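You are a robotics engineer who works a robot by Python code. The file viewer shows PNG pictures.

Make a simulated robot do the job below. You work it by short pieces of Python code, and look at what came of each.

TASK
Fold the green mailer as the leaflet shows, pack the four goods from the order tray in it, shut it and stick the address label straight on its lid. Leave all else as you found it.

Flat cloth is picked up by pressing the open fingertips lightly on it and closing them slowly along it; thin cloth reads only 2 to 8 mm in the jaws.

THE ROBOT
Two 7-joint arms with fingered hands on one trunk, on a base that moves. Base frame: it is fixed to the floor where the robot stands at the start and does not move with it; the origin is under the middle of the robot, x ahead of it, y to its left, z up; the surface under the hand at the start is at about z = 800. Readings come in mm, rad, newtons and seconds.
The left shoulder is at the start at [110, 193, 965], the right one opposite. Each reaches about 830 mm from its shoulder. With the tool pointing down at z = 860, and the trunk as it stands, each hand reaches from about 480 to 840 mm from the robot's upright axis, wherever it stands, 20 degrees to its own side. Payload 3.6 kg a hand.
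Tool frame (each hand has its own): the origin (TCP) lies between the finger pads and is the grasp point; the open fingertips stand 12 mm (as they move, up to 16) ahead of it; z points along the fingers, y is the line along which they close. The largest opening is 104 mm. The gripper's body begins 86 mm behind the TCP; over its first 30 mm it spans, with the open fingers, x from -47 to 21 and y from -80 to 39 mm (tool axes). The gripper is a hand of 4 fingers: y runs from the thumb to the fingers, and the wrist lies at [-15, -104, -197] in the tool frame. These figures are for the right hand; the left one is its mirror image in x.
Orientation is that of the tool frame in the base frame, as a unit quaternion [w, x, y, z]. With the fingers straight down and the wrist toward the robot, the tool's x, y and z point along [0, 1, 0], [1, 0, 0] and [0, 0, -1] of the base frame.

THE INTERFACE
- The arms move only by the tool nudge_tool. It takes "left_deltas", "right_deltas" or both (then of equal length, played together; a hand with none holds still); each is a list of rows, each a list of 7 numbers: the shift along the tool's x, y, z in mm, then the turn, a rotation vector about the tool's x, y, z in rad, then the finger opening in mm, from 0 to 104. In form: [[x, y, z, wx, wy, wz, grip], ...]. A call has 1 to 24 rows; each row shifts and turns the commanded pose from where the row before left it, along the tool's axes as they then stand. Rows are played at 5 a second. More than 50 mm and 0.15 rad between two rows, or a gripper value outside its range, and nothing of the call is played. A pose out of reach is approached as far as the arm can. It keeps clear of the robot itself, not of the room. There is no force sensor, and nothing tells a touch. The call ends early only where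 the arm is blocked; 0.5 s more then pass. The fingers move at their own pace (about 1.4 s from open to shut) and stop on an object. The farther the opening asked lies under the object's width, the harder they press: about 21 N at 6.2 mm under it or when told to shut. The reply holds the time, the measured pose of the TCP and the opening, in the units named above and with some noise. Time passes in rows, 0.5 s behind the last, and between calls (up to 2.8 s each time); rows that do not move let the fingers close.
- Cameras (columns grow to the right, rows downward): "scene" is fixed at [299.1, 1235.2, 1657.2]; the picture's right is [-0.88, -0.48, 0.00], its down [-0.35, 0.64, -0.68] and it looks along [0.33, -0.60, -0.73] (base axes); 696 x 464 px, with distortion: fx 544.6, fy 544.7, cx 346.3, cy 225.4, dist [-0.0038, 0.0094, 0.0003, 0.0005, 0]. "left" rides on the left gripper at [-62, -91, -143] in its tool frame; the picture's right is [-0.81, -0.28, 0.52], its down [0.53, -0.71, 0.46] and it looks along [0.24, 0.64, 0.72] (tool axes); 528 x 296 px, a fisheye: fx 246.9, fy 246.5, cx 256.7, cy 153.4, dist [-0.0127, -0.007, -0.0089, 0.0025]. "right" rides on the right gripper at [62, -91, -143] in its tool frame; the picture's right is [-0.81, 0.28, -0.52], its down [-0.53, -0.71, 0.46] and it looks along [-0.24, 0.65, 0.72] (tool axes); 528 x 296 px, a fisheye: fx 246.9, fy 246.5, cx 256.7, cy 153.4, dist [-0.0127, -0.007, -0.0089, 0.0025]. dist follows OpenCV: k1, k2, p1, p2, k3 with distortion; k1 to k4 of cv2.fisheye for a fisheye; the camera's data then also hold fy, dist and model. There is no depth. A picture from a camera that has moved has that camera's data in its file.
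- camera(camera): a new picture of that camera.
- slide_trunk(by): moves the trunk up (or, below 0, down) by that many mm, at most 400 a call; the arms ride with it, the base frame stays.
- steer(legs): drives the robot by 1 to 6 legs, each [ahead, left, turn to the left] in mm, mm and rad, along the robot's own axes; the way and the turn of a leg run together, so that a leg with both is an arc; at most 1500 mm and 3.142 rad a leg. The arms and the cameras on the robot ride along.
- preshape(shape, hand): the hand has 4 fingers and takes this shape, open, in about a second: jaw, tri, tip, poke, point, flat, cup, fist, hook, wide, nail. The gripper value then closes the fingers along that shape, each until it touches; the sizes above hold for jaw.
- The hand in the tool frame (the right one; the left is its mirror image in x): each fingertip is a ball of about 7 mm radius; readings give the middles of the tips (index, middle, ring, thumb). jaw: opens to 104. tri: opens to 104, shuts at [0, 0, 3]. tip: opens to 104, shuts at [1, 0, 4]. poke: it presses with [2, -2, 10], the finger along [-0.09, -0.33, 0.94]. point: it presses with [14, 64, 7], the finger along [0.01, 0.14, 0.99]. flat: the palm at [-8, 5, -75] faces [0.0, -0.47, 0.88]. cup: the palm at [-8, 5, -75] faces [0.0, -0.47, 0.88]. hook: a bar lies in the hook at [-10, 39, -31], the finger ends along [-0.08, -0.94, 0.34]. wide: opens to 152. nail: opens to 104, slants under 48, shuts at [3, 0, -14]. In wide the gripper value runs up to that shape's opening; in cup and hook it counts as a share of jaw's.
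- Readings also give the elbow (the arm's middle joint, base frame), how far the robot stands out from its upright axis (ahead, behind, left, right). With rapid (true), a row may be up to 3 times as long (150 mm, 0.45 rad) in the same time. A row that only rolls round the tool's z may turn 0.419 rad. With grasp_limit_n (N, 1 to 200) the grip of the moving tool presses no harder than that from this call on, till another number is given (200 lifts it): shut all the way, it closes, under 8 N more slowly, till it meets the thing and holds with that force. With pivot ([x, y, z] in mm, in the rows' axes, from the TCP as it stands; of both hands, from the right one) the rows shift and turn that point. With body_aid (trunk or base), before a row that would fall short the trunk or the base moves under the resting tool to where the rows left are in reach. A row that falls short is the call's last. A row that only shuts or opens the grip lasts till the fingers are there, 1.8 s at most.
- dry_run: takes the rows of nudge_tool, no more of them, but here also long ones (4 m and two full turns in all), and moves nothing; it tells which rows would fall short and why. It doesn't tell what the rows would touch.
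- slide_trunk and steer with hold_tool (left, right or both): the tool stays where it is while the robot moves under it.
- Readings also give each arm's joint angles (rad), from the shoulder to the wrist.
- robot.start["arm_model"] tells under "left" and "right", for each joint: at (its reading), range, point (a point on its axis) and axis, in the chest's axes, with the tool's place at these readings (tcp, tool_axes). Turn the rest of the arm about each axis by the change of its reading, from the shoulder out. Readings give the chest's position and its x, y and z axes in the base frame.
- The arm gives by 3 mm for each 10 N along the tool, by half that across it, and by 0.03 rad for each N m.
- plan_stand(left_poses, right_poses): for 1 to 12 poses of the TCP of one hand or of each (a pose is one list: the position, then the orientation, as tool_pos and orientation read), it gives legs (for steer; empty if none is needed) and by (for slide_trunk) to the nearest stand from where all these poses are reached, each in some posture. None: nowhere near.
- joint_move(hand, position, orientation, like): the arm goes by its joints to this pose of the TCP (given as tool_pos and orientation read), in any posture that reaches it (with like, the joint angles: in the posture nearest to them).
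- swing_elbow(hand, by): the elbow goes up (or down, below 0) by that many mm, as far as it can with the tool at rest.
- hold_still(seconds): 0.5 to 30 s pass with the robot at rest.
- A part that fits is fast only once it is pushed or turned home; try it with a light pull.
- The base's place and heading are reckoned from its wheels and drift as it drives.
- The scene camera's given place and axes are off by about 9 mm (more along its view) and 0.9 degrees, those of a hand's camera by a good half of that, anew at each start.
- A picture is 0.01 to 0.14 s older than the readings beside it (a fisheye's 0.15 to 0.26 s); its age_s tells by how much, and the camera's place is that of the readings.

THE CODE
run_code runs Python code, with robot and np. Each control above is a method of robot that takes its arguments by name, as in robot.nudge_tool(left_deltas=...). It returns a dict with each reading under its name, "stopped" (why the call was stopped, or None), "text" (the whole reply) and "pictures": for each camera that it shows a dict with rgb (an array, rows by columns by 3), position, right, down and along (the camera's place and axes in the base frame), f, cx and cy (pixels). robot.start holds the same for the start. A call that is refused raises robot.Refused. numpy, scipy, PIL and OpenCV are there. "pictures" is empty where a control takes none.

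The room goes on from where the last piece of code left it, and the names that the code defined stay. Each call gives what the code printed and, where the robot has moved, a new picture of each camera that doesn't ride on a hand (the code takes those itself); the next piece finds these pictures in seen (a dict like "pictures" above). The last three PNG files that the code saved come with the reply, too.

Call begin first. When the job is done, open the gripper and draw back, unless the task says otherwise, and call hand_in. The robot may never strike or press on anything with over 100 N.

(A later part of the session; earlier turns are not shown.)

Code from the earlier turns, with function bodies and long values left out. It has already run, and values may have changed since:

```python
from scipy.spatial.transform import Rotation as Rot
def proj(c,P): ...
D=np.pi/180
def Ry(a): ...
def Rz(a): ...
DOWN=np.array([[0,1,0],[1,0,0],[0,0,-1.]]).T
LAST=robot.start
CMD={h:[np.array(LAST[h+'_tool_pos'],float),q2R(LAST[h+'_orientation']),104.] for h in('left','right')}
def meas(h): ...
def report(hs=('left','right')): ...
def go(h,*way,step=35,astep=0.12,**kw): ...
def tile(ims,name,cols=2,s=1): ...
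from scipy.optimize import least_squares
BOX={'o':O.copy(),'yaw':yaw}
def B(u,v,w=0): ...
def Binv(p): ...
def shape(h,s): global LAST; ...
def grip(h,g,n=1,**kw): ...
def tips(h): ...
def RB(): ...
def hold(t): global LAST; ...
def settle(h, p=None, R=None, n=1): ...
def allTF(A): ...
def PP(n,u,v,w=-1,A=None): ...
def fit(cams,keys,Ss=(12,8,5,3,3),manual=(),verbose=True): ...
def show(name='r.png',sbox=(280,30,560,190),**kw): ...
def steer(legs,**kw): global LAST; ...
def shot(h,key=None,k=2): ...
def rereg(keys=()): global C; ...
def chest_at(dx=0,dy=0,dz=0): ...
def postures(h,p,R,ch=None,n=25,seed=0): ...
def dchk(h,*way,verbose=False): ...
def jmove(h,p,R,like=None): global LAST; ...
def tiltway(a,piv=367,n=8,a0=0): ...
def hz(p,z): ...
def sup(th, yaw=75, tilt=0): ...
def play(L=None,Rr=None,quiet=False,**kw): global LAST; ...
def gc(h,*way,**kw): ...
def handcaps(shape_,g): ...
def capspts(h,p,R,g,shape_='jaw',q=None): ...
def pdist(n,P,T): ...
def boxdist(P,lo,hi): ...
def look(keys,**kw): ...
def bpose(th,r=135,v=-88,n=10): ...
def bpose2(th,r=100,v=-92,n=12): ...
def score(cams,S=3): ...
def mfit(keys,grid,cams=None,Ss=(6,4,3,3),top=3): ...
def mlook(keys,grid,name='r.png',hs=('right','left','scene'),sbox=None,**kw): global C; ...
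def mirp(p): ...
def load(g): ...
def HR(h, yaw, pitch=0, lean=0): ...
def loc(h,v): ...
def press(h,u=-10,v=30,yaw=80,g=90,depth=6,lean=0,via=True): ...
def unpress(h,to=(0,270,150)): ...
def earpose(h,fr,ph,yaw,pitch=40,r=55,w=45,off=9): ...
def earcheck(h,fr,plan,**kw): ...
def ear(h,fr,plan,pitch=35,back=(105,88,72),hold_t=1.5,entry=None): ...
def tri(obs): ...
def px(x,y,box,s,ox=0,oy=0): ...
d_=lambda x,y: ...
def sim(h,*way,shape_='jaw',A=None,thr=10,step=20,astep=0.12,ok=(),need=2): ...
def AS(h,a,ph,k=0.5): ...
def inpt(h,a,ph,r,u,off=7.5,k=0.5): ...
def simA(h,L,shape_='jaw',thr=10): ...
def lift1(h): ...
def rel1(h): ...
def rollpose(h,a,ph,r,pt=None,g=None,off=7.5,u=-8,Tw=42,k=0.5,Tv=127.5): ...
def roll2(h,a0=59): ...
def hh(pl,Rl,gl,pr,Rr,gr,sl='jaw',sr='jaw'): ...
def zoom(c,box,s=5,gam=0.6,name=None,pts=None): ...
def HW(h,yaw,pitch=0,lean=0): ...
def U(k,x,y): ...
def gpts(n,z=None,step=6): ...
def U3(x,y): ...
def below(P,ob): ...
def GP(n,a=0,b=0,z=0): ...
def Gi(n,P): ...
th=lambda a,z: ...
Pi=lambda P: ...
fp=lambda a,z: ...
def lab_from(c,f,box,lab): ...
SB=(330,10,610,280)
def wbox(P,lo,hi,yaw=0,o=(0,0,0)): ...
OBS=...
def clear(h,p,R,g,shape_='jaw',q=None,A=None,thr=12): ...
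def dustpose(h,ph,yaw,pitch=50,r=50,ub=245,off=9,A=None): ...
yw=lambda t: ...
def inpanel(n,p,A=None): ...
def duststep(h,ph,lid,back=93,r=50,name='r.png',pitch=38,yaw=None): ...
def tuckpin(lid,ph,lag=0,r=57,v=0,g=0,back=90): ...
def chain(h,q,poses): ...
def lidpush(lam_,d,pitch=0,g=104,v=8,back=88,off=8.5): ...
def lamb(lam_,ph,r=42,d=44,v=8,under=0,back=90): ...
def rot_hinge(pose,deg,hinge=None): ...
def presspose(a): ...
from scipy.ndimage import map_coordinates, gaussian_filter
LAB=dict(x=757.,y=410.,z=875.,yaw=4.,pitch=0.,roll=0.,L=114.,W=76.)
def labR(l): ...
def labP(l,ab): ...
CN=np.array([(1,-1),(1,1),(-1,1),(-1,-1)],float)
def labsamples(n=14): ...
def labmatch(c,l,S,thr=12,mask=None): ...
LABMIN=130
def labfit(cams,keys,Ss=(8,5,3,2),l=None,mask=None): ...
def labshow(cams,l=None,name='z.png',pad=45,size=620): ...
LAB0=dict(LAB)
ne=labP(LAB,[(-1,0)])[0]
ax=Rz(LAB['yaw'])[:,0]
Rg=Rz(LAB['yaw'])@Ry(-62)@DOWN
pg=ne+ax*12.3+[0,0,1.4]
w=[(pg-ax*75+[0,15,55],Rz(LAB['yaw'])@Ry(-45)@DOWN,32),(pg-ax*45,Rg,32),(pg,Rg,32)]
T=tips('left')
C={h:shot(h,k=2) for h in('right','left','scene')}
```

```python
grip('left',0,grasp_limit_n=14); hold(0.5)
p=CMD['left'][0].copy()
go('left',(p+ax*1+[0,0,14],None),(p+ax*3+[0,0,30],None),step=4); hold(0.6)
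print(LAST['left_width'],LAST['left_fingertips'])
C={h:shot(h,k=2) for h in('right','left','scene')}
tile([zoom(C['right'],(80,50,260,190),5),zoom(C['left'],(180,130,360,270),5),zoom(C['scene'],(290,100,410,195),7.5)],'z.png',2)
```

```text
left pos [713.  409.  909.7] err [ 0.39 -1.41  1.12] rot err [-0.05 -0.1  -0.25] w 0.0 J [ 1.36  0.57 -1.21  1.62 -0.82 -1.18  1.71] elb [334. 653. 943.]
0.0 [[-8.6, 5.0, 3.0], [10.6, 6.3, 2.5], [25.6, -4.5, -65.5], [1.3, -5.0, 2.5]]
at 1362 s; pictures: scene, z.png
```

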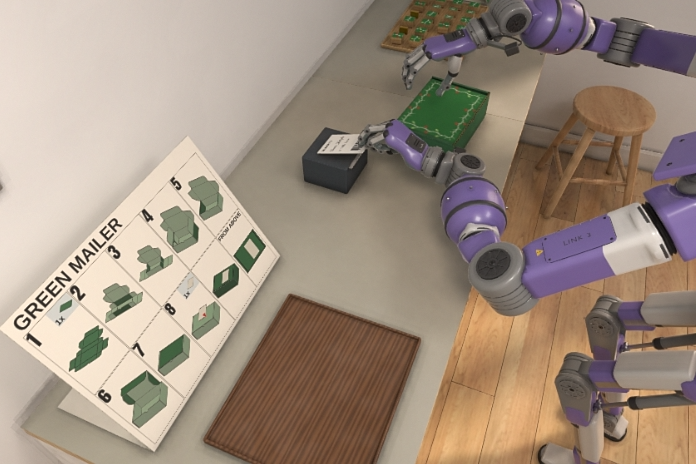

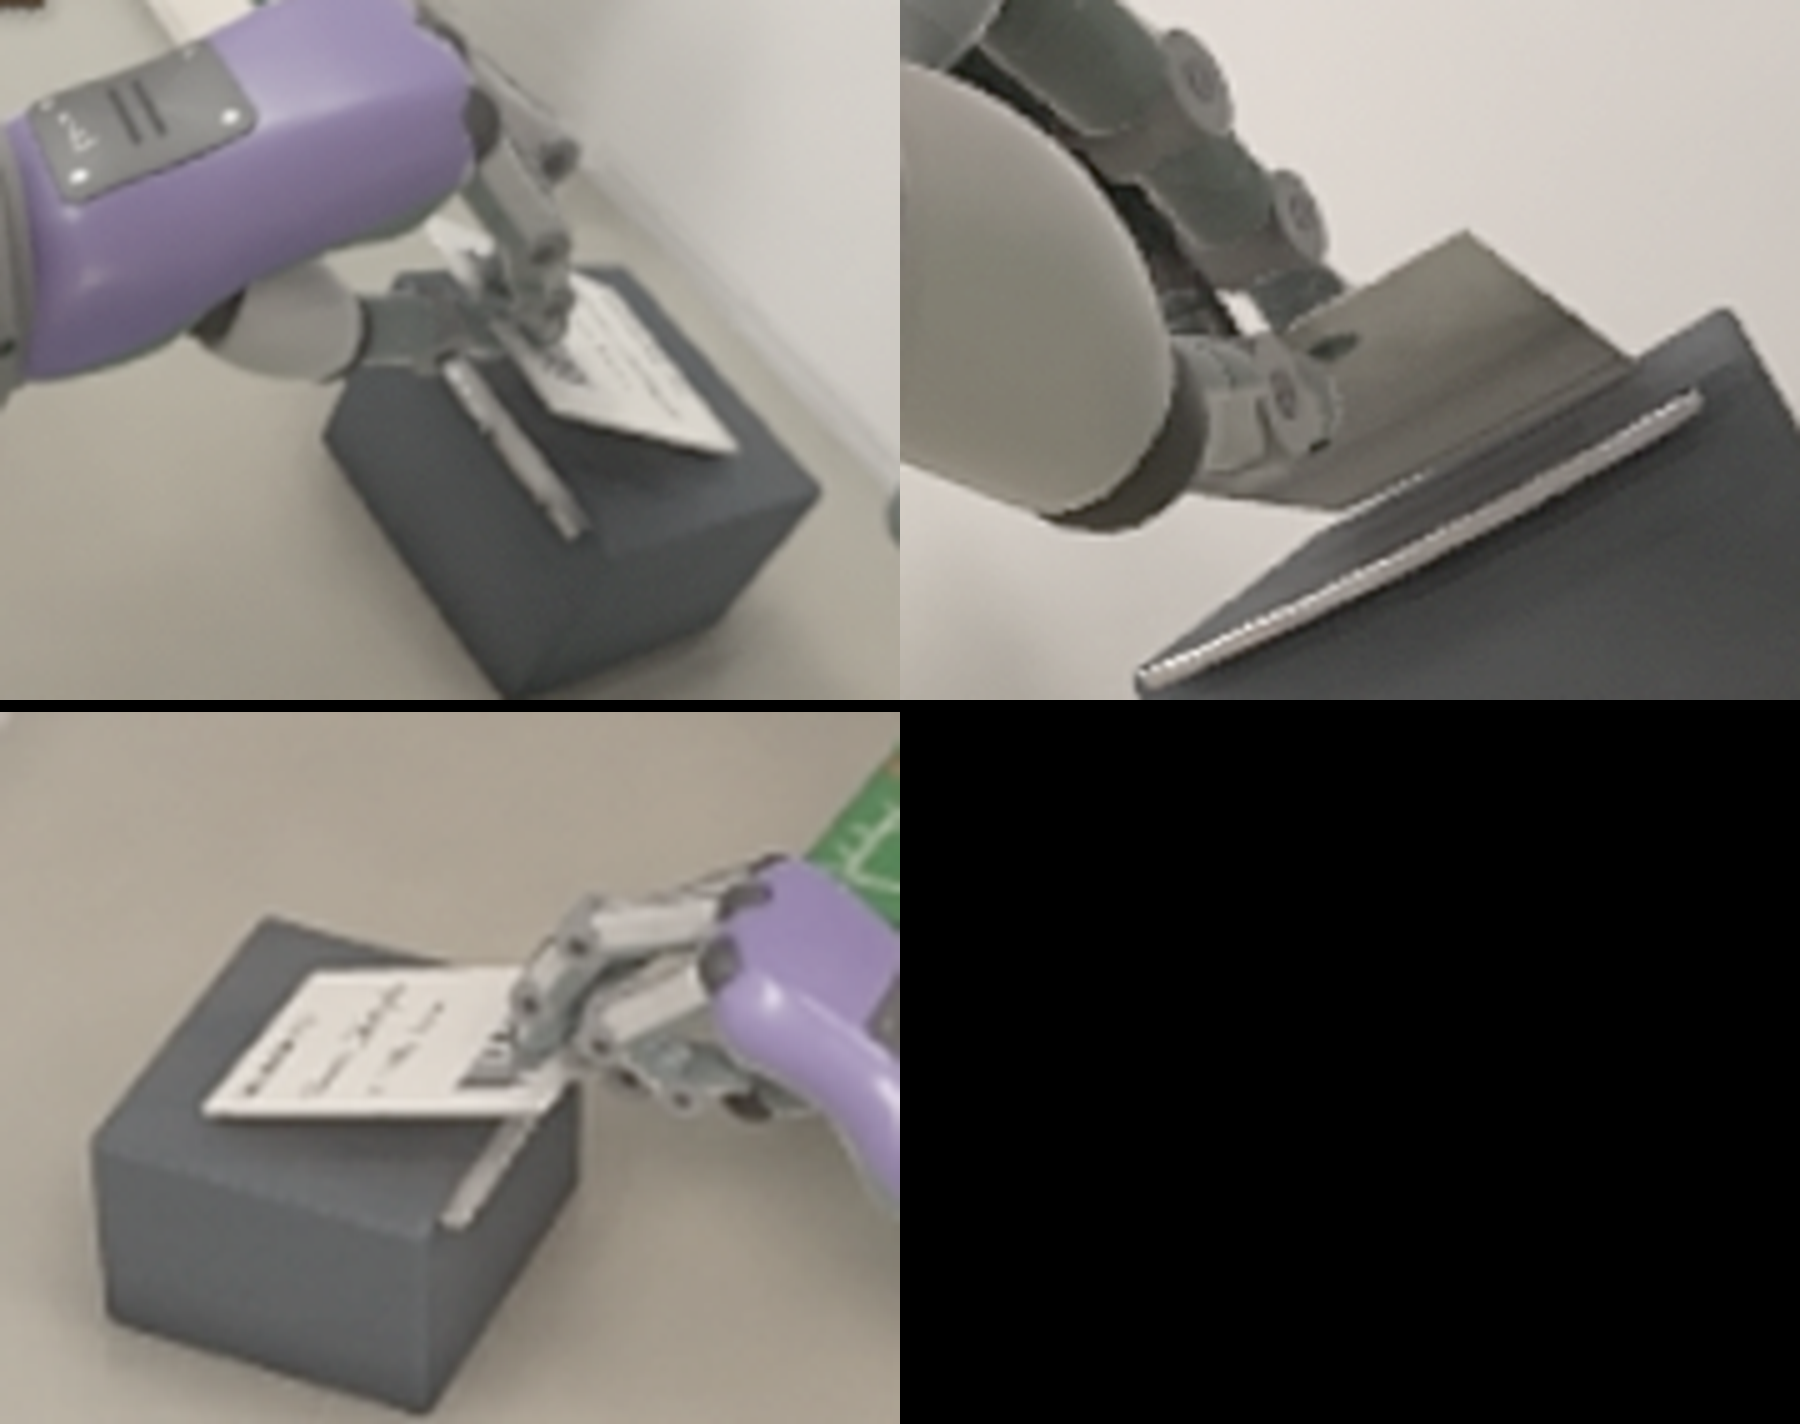

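```python
grip('left',0,grasp_limit_n=8); hold(0.5)
p=CMD['left'][0].copy()
go('left',(p+ax*4+[0,0,25],None),(p+ax*0+[0,0,60],None),step=6); hold(1.0)
print(LAST['left_width'],LAST['left_fingertips'])
C={h:shot(h,k=2) for h in('right','left','scene')}
tile([zoom(C['right'],(80,10,280,170),4.5),zoom(C['left'],(180,130,380,290),4.5),zoom(C['scene'],(290,85,410,190),7.5)],'z.png',2)
```

```text
left pos [715.1 408.2 967.4] err [ 2.49 -2.21 -1.18] rot err [-0.1   0.08 -0.19] w 0.0 J [ 1.45  0.61 -1.18  1.74 -0.68 -1.21  1.57] elb [347. 661. 968.]
0.0 [[-7.9, 4.7, 4.2], [9.2, 6.5, 3.0], [25.6, -4.5, -65.5], [1.6, -6.2, 3.6]]
at 1367 s; pictures: scene, z.png
```

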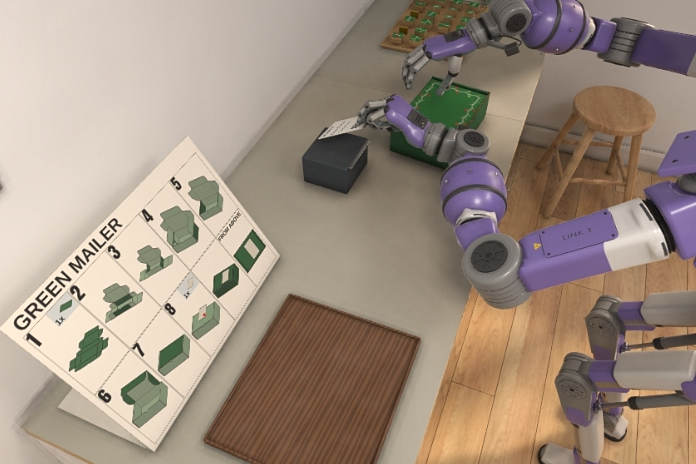

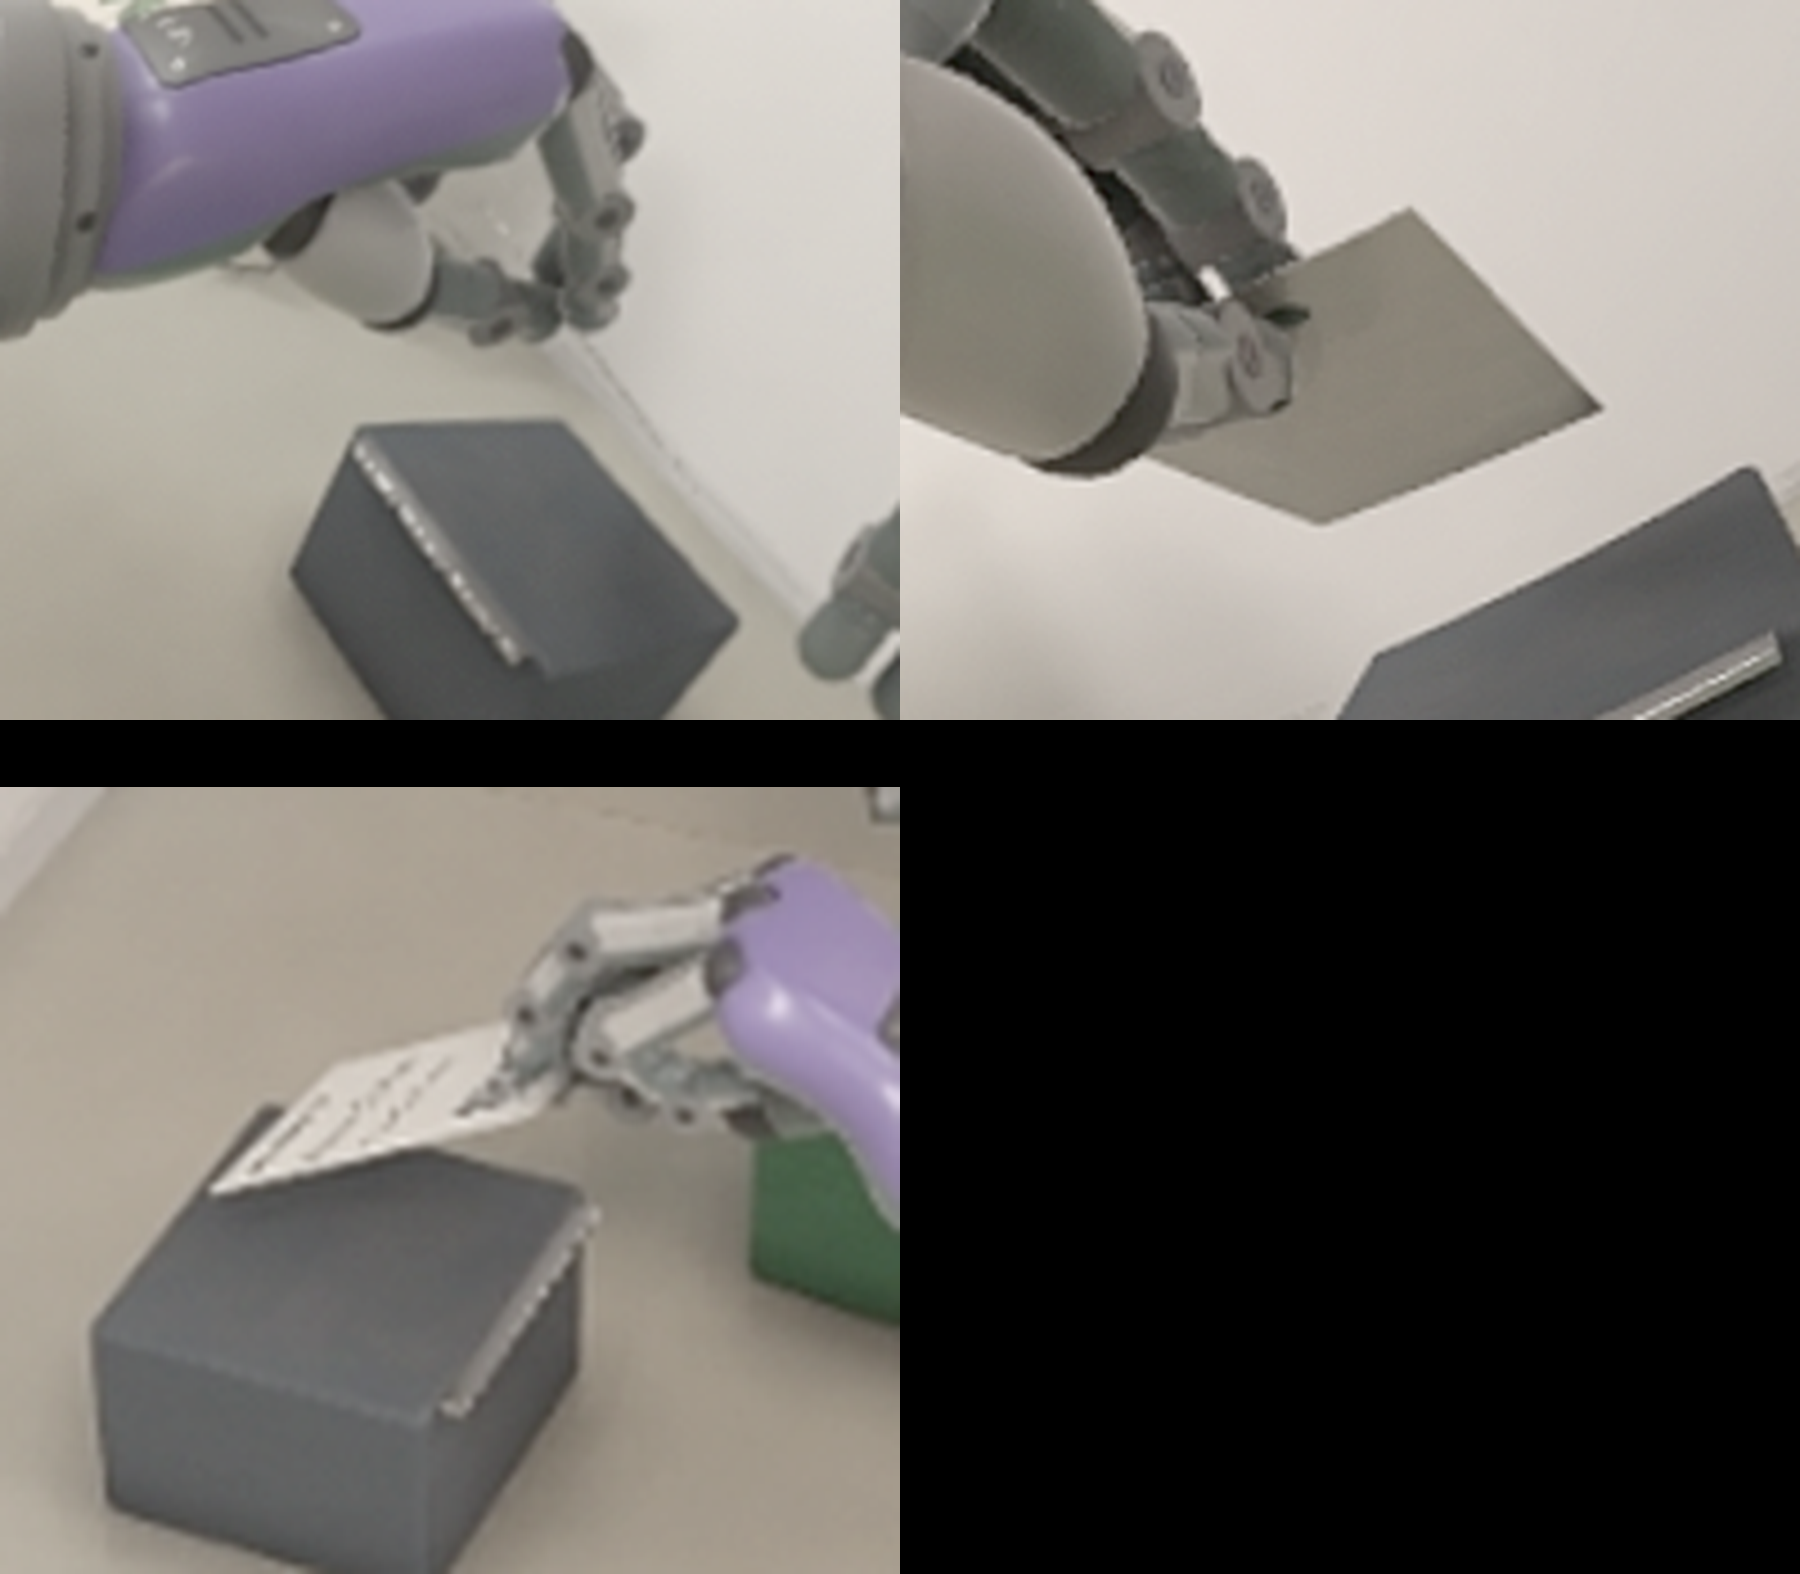

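```python
def labmatch(c,l,S,thr=10,mask=None):
    g=gaussian_filter(np.asarray(c['rgb'],float)[...,[0,2]].mean(2),0.5); ab,T=labsamples()
    uv=proj(c,labP(l,ab)); tt=proj(c,labP(l,ab+T*0.02))-uv; tt/=np.linalg.norm(tt,axis=1)[:,None]; nn=np.c_[tt[:,1],-tt[:,0]]
    cen=proj(c,labP(l,[(0,0)]))[0]; nn*=np.sign(((uv-cen)*nn).sum(1))[:,None]
    under=(c['position']-labP(l,[(0,0)])[0])@labR(l)[:,2]<0
    s=np.arange(-S,S+.01,.25); out=[]
    for i in range(len(ab)):
        if mask is not None and not mask(c,ab[i]): continue
        q=uv[i]+s[:,None]*nn[i]
        f=lambda d:map_coordinates(g,[q[:,1]+d*nn[i,1],q[:,0]+d*nn[i,0]],order=1,mode='nearest')
        d=f(-0.8)-f(0.8)
        d=np.abs(d) if under else np.where(f(-1.5)>LABMIN,d,0)
        j=d.argmax()
        if d[j]>thr and 0<j<len(s)-1: out.append((ab[i],q[j],nn[i]))
    return [np.array(v) for v in zip(*out)] if out else None
def mk(c,ab):
    if c['hand']=='left': return ab[0]>0.99 or ab[1]<-0.99 or (ab[1]>0.99 and ab[0]>-0.1) or (ab[0]<-0.99 and ab[1]<-0.55)
    return ab[0]>-0.3
K6=['x','y','z','yaw','pitch','roll']
man=[(C['left'],(1,-1),(335.7,220.2)),(C['left'],(1,1),(273.3,246.2)),(C['left'],(-1,-1),(292.8,175.7))]
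pL,RL=meas('left'); LAB.update(dict(zip('xyz',pL+RL[:,2]*45)),yaw=4.3,pitch=30,roll=0)
def rs(x):
    LAB.update(zip(K6,map(float,x))); r=[proj(c,labP(LAB,[ab]))[0]-uv for c,ab,uv in man]
    r.append([((pL+RL[:,2]*3-labP(LAB,[(0,0)])[0])@labR(LAB)[:,2])*0.5]); return np.concatenate(r)
s=least_squares(rs,[LAB[k] for k in K6]); print(rs(s.x).round(1),LAB)
labfit([C['left']],K6,Ss=(3,2),mask=mk)
def intool(l=None):
    l=l or LAB; p,R=meas('left'); return (labP(l,CN)-p)@R
print(intool()); labshow(list(C.values()))
```

```text
[ 0.2 -0.1 -0.2  0.1  0.   0.1 -0.2] {'x': 757.1091674514291, 'y': 413.40501283117226, 'z': 944.3470459419809, 'yaw': 4.9727545495195695, 'pitch': 29.258991318194195, 'roll': 5.91271727112435, 'L': 114.60021887641017, 'W': 76.82979129787888}
{'x': 755.4, 'y': 412.8, 'z': 944.3, 'yaw': 5.2, 'pitch': 29.4, 'roll': 6.3, 'L': 114.6, 'W': 76.8} med 0.03 [39]
[[-35.8   -6.53 104.46]
 [ 40.62   1.31 103.34]
 [ 38.68   3.87 -11.22]
 [-37.74  -3.97 -10.1 ]]
at 1367 s; pictures: z.png
```

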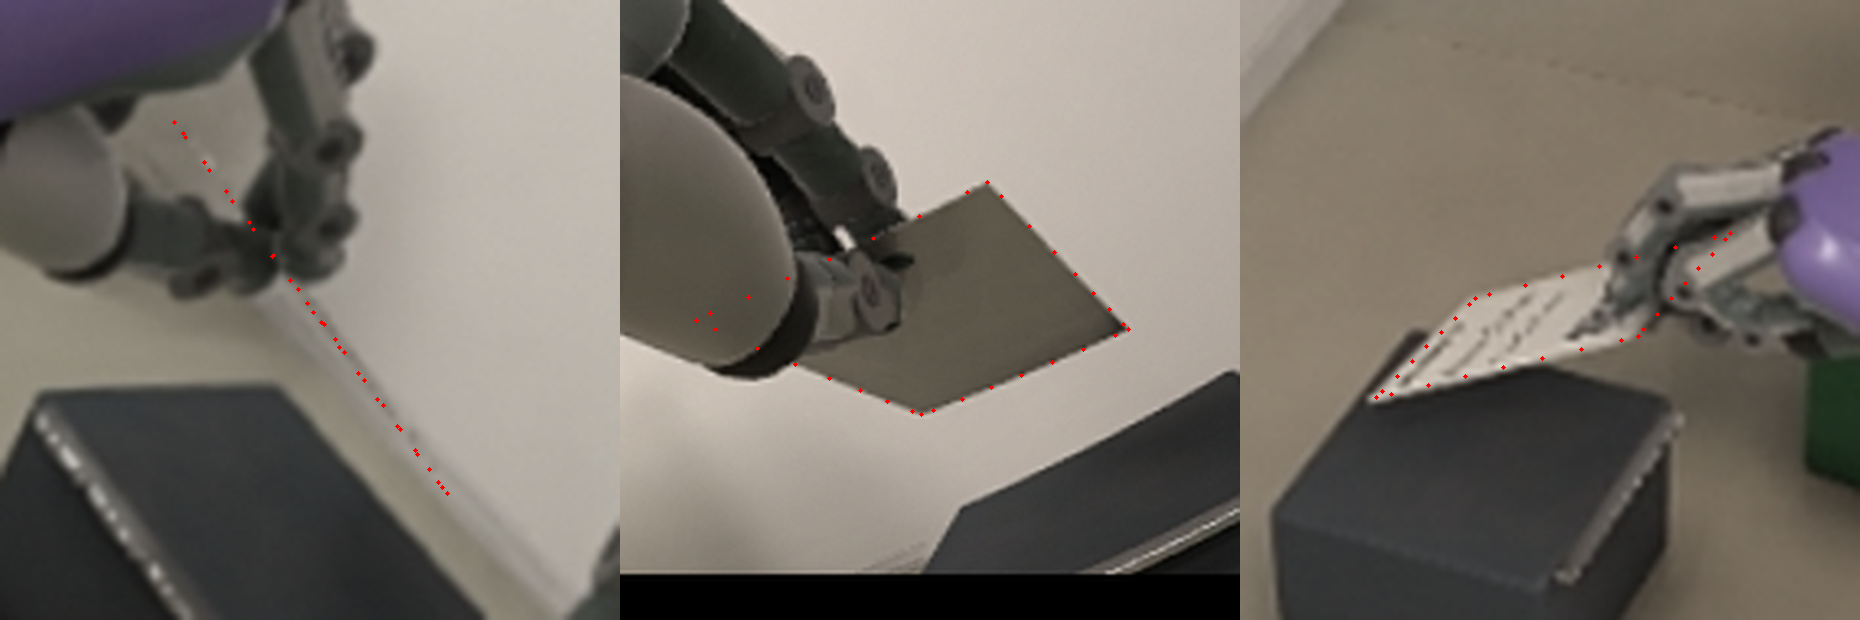

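```python
def grab_rel():
    p,R=meas('left'); return R.T@(labP(LAB,[(0,0)])[0]-p),R.T@labR(LAB)
REL=grab_rel(); print(REL)
def lab_from_hand():
    p,R=meas('left'); c=p+R@REL[0]; e=Rot.from_matrix(R@REL[1]).as_euler('ZYX',degrees=True); LAB.update(x=c[0],y=c[1],z=c[2],yaw=e[0],pitch=e[1],roll=e[2])
del OBS['label']
gc('left',(CMD['left'][0]+[-90,-10,25],None),step=20,quiet=True)
wr=[(np.array([570,90,1000.]),HW('right',55,20),30)]; sim('right',*wr); gc('right',*wr,quiet=True)
tgt=B(-560,40)[:2]; bx,by,bh=LAST['robot x, y, heading']; d=(np.r_[tgt-[bx,by],0]@Rz(bh/D))[:2]; print(tgt,d)
steer([[float(d[0]),float(d[1]),0],[0,0,float(BOX['yaw']*D-bh)]])
print(Binv(meas('left')[0]),Binv(meas('right')[0]))
wr=[(B(-10,-190,170),HR('right',60,15),30)]; sim('right',*wr); gc('right',*wr); hold(0.6)
rereg(['front']); show('r.png',SB); print(BOX)
```

```text
(array([ 1.44, -1.33, 46.62]), array([[ 0.02,  0.99, -0.1 ],
       [-0.02,  0.1 ,  0.99],
       [ 1.  , -0.01,  0.02]]))
right clear {}
[ 70.31 217.55] [  84.15 -126.49]
steer None [70.9, 214.3, -0.009]
[ 48.19 175.04 192.5 ] [  40.11 -139.47  196.6 ]
right clear {}
right pos [616.3 -20.1 971.3] err [ 0.34  2.5  -1.  ] rot err [-0.22 -0.07  0.02] w 29.0 J [ 1.53  1.11 -0.76  1.7   1.86 -1.11 -0.64] elb [ 286. -248. 1058.]
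{'x': 629.2, 'y': 167.7, 'yaw': -1.3} med 0.54 inl 183 {'base': 56, 'front': 30, 'back': 28, 'lid': 16, 'tuck': 25, 'earFL': 7, 'earFR': 1, 'earBL': 21, 'sideL': 39, 'sideR': 17, 'spineL': 1, 'spineR': 16}
{'x': 632.9, 'y': 165.2, 'yaw': -1.0, 'front': 88.0} med 0.64 inl 256 {'back': 41, 'lid': 49, 'sideL': 39, 'spineL': 28, 'base': 64, 'front': 79, 'tuck': 14, 'earFL': 11, 'earBR': 7, 'sideR': 38, 'spineR': 1}
{'o': array([632.94, 165.21, 802.3 ]), 'yaw': -1.008563733732548, 'tilt': array([0., 0.])}
at 1374 s; pictures: scene, r.png
```

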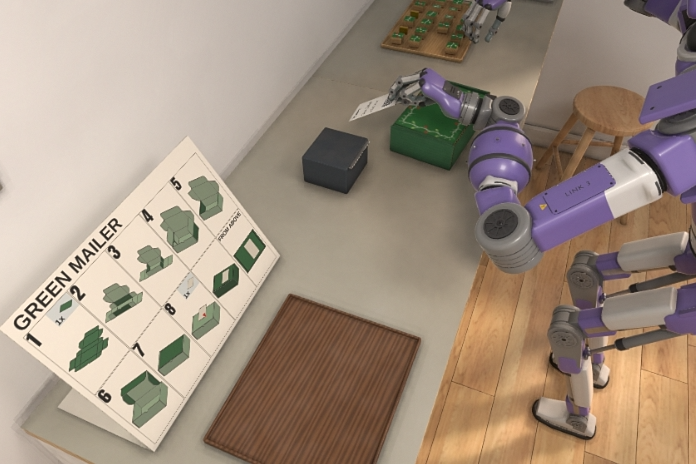

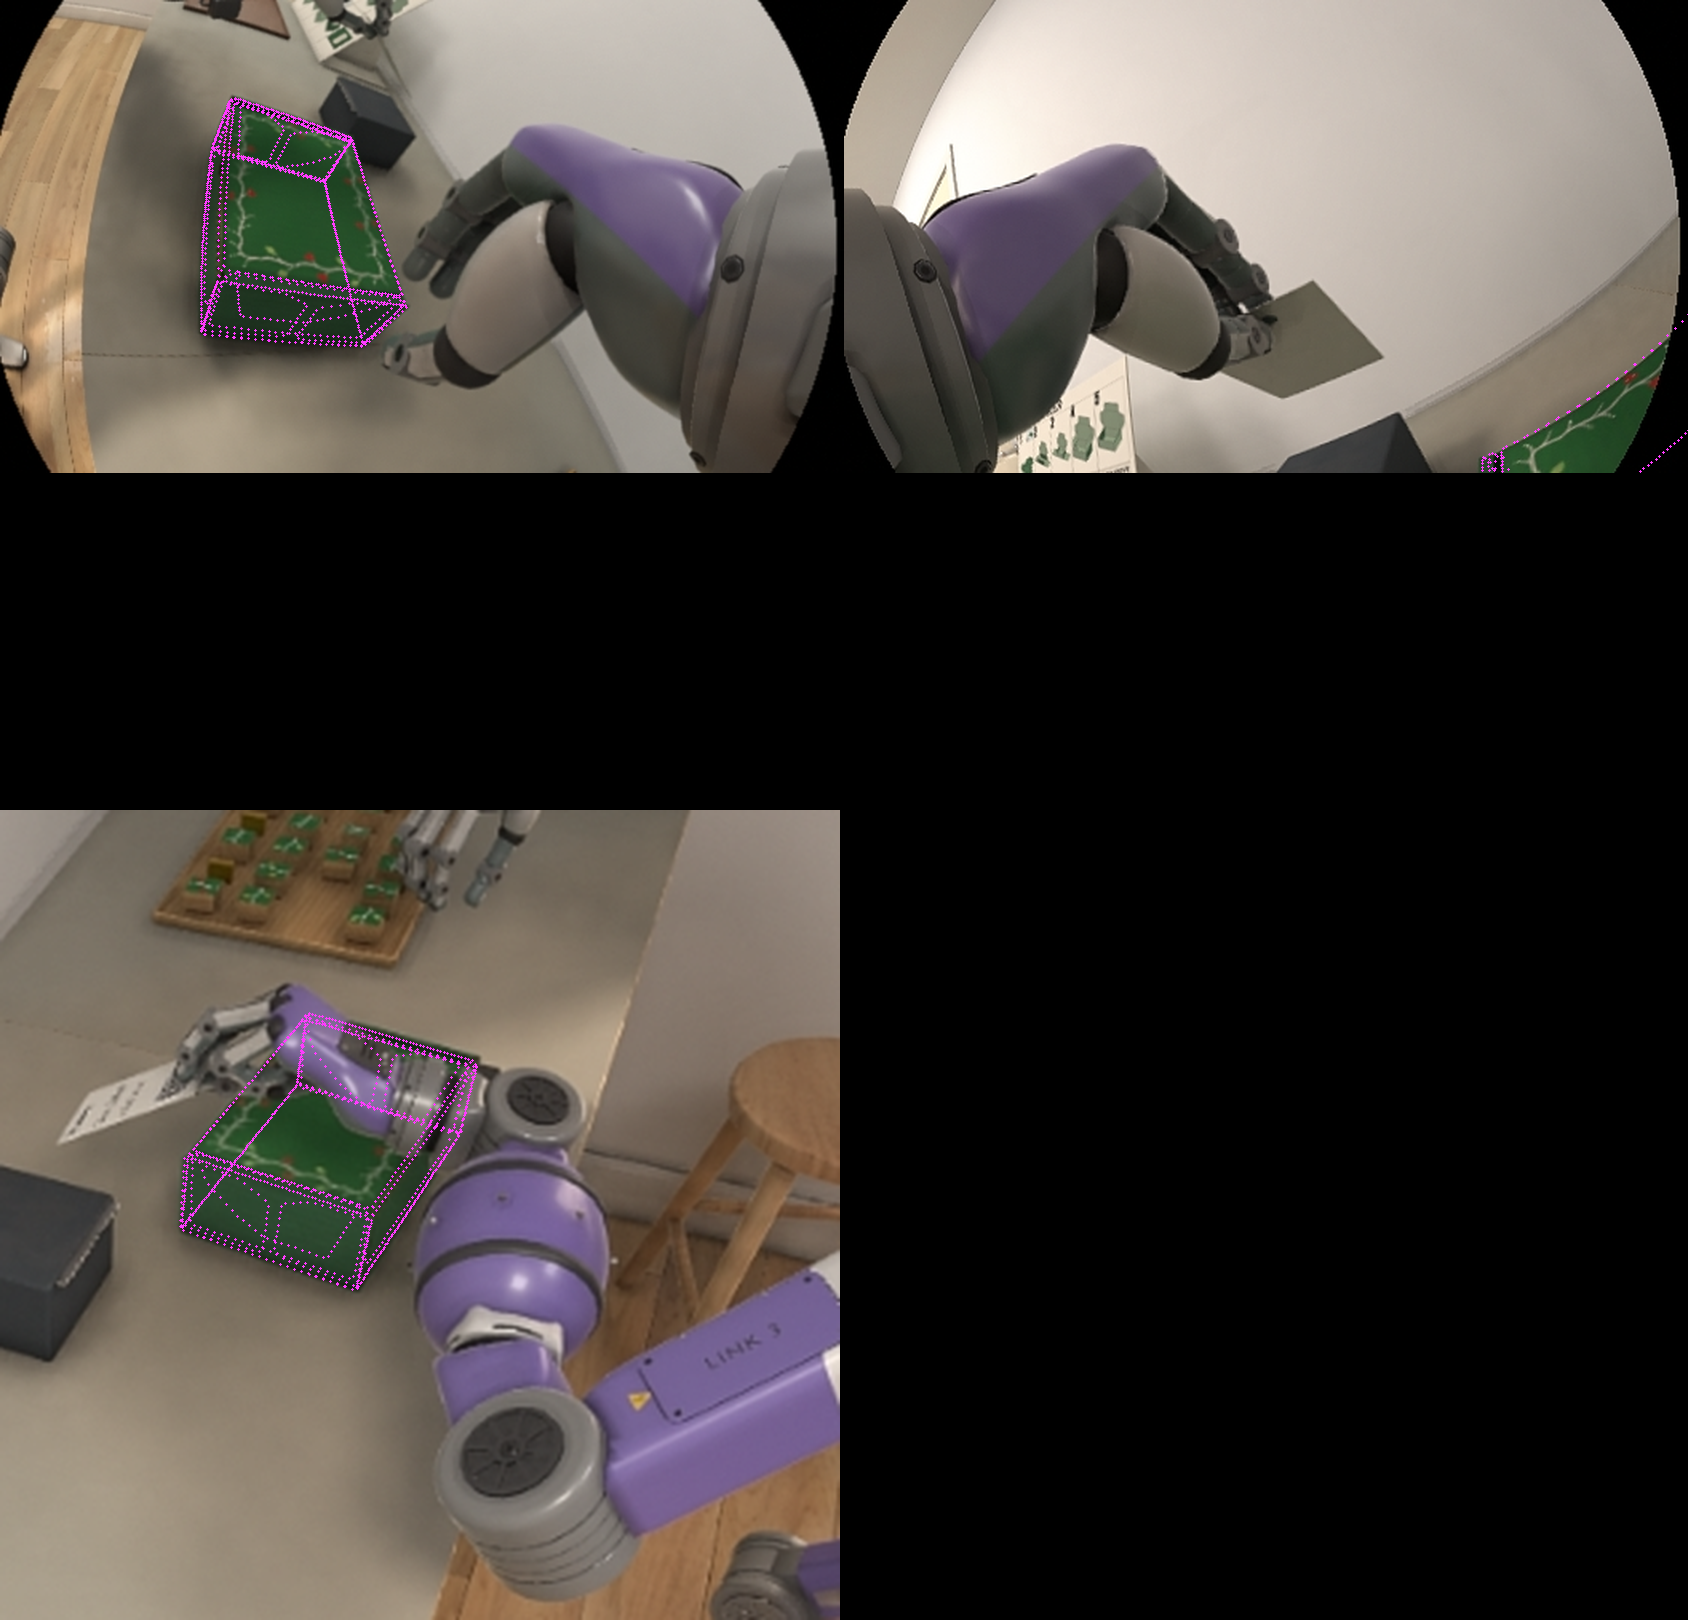

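```python
lab_from_hand(); C={h:shot(h) for h in('right','left','scene')}
labfit([C['left']],K6,Ss=(4,3,2),mask=mk); print(intool()); REL=grab_rel()
LID_W=Binv(PP('lid',168,0,-2.3))[2]; print('lid top',LID_W,Binv(PP('lid',290,0,-2.3)))
TGT=dict(u=0.,v=-19.5,yaw=0.)
def place(gap,slope,g=0,du=0,dv=0,dyaw=0):
    Rl=RB()@Rz(TGT['yaw']+dyaw)@Ry(slope); far=B(TGT['u']+57.3+du,TGT['v']+dv,73.5+gap); c=far-Rl[:,0]*57.3
    R=Rl@REL[1].T; return c-R@REL[0],R,g
w=[place(70,25,dv=60),place(25,19)]
print([Binv(x[0]) for x in w])
sim('left',*w,place(0,18),thr=25); print(dchk('left',*w,place(0,18),(place(0,18)[0]+RB()@[-50,0,5],None)))
gc('left',*w,step=20,quiet=True); settle('left'); report(['left']); hold(0.6)
C={h:shot(h,k=3) for h in('right','left','scene')}
lab_from_hand(); print(Binv(labP(LAB,CN)))
show('r.png',SB,pts=labP(LAB,CN))
```

```text
{'x': 720.1, 'y': 350.0, 'z': 970.0, 'yaw': 12.7, 'pitch': 31.3, 'roll': 6.5, 'L': 114.6, 'W': 76.8} med 0.04 [39]
[[-36.99 -11.09 104.45]
 [ 39.4   -2.91 103.72]
 [ 37.61   3.66 -10.68]
 [-38.78  -4.51  -9.95]]
lid top 73.36751148849737 [-64.42  -0.    73.92]
[array([-36.84,  41.03, 188.46]), array([-41.02, -18.97, 133.38])]
left clear {('front', 'th'): (9, 14), ('lid', 'th'): (9, 14), ('tuck', 'th'): (9, 14), ('lid', 'tt'): (14, 14), ('tuck', 'tt'): (17, 14), ('front', 'tt'): (20, 14)}
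True
left pos [590.1 147.8 936.5] err [-1.49  0.83  0.82] rot err [0.11 0.12 0.17] w 0.0 J [ 1.23  0.22 -1.5   1.84 -1.24 -1.57  1.6 ] elb [349. 444. 888.]
[[ 55.55 -57.62  99.07]
 [ 55.77  19.21  99.  ]
 [-52.44  19.55 136.73]
 [-52.66 -57.28 136.81]]
at 1379 s; pictures: scene, r.png
```

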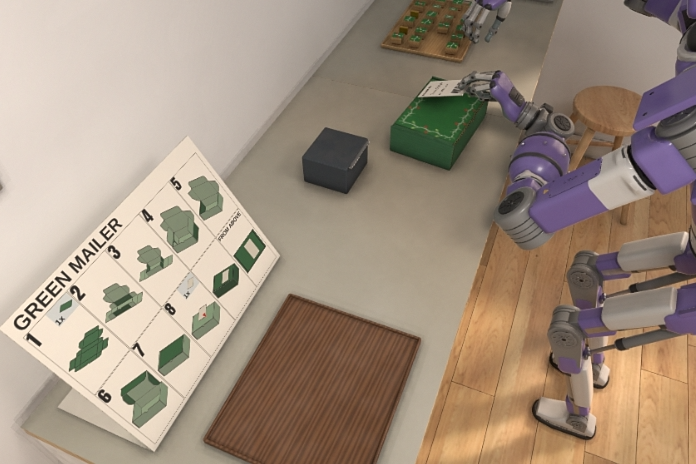

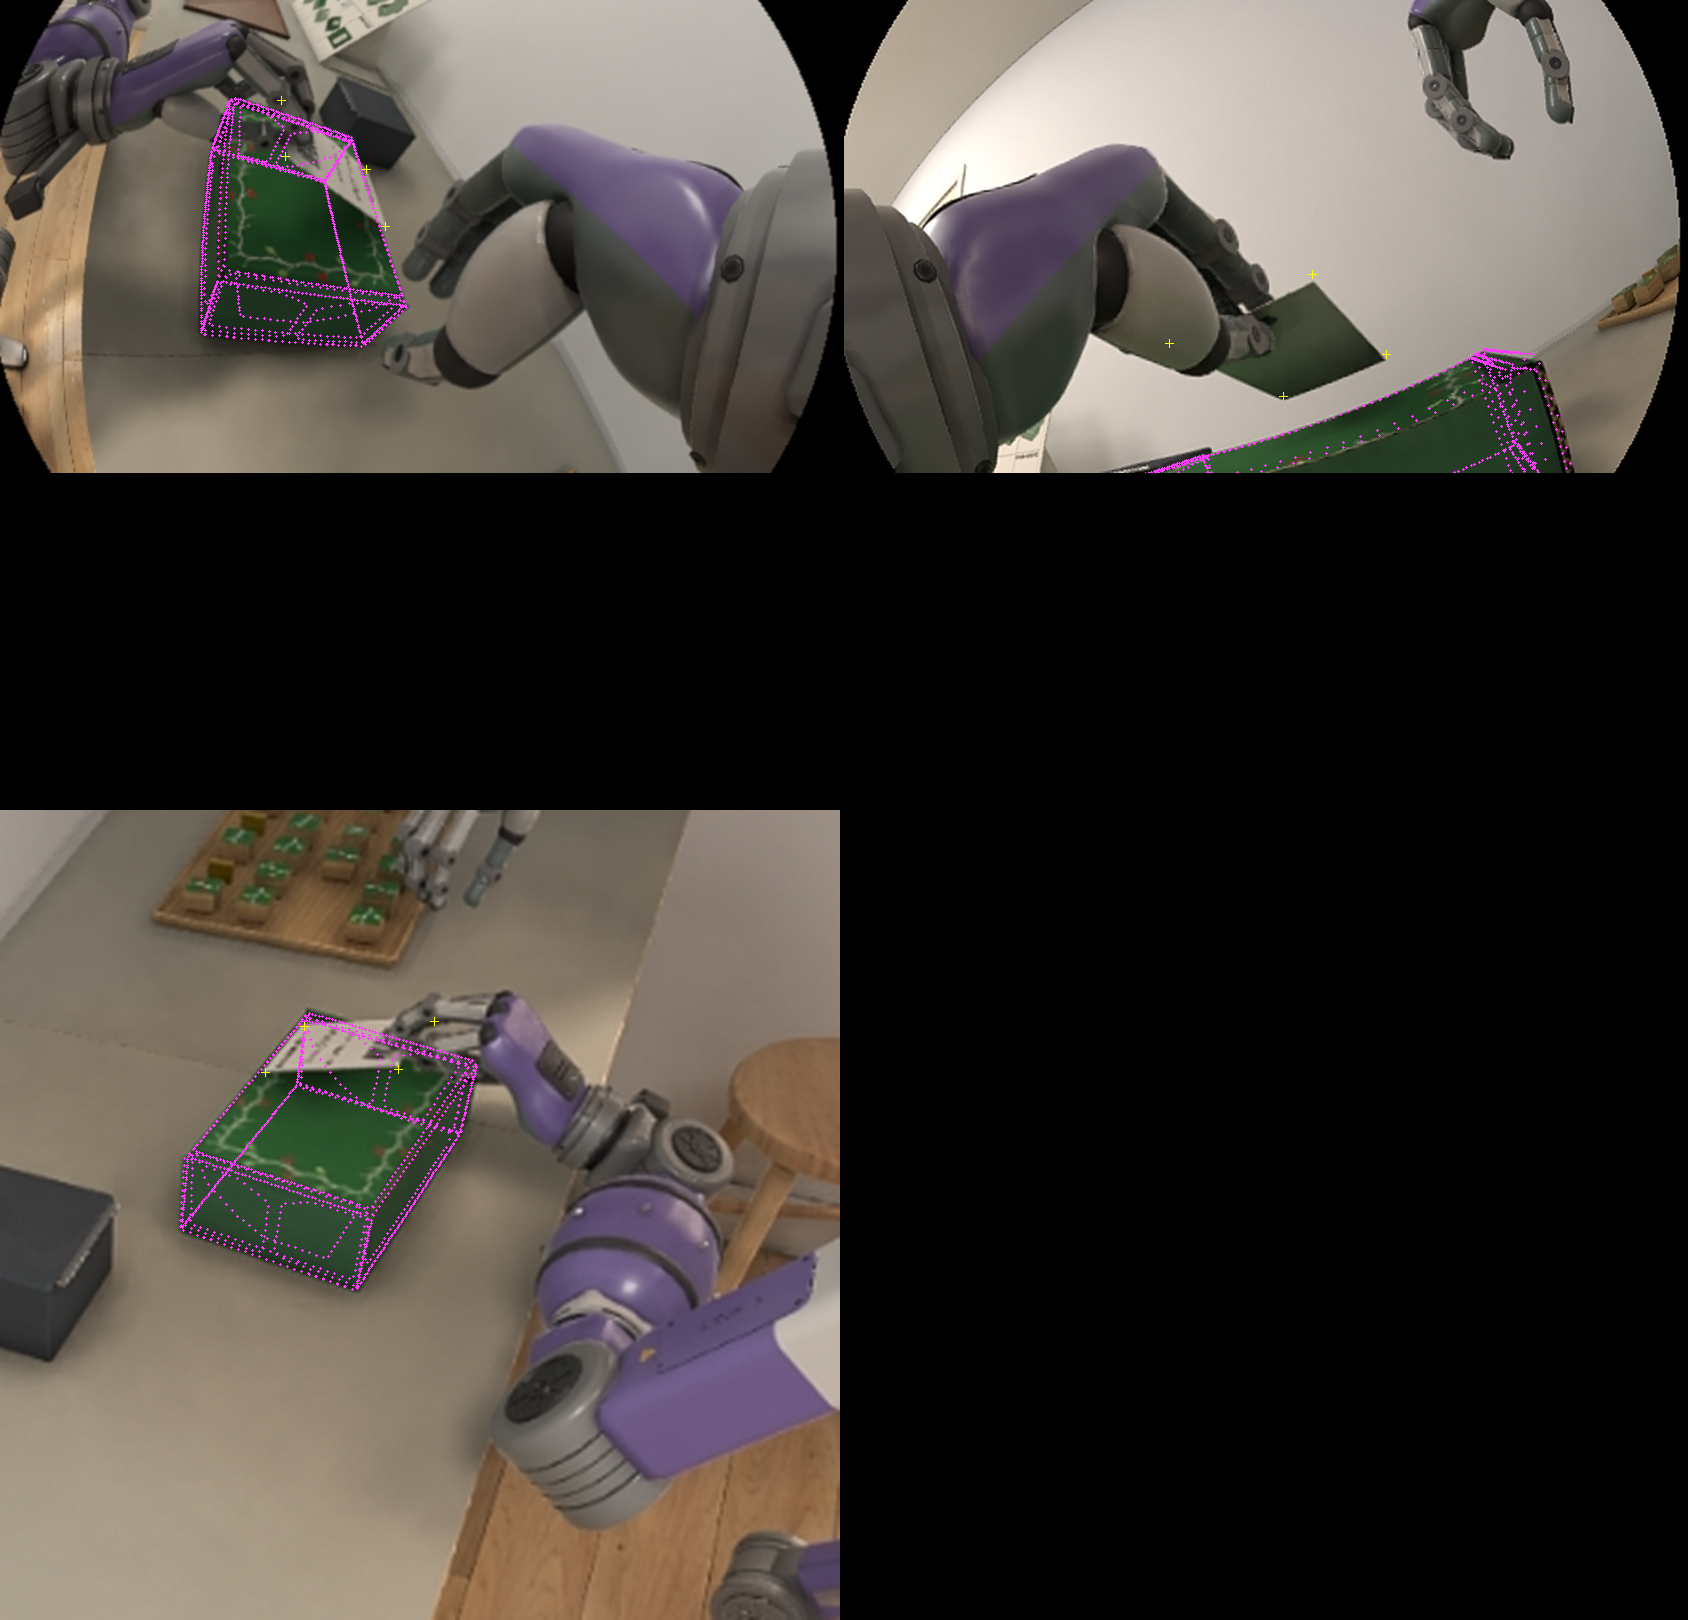

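```python
wr=[(B(45,-120,165),HR('right',62,10),30)]; sim('right',*wr); print(hh(*CMD['left'],*wr[0])); gc('right',*wr); hold(0.6)
C={h:shot(h,k=3) for h in('right','left','scene')}
lab_from_hand(); labfit([C['left']],K6,Ss=(5,3,2),mask=mk); print(intool()); print(Binv(labP(LAB,CN))); print(LAST['left_fingertips'])
fit([C['right'],C['left']],['x','y','yaw'],Ss=(4,3,3)); print(Binv(labP(LAB,CN)))
labshow(list(C.values())); show('r.png',SB,pts=labP(LAB,CN))
```

```text
right clear {}
(101, 't0', 't0')
right pos [673.4  48.  968. ] err [-2.42  3.56  0.7 ] rot err [0.11 0.18 0.09] w 29.0 J [ 1.73  0.81 -0.9   1.47  1.68 -1.21 -0.56] elb [ 366. -186. 1054.]
{'x': 636.0, 'y': 147.4, 'z': 917.7, 'yaw': -0.9, 'pitch': 19.7, 'roll': 0.5, 'L': 114.6, 'W': 76.8} med 0.03 [39]
[[-36.48 -12.72 105.92]
 [ 39.85  -3.96 105.01]
 [ 37.61   3.63  -9.32]
 [-38.71  -5.13  -8.4 ]]
[[ 57.27 -56.06  95.81]
 [ 57.4   20.77  96.45]
 [-50.5   20.63 135.07]
 [-50.63 -56.19 134.44]]
[[-7.4, 5.2, 4.8], [9.2, 6.5, 3.0], [25.6, -4.5, -65.5], [1.3, -6.8, 3.1]]
{'x': 633.8, 'y': 165.9, 'yaw': -1.8} med 1.05 inl 172 {'base': 25, 'front': 42, 'back': 58, 'lid': 71, 'tuck': 1, 'earFR': 12, 'earBR': 4, 'sideL': 25, 'sideR': 58, 'spineL': 28, 'spineR': 20, 'dustL': 1, 'dustR': 1, 'innerL': 8, 'innerR': 1}
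[[ 57.21 -56.02  95.81]
 [ 56.32  20.81  96.45]
 [-51.56  19.24 135.07]
 [-50.68 -57.58 134.44]]
at 1381 s; pictures: scene, z.png, r.png
```

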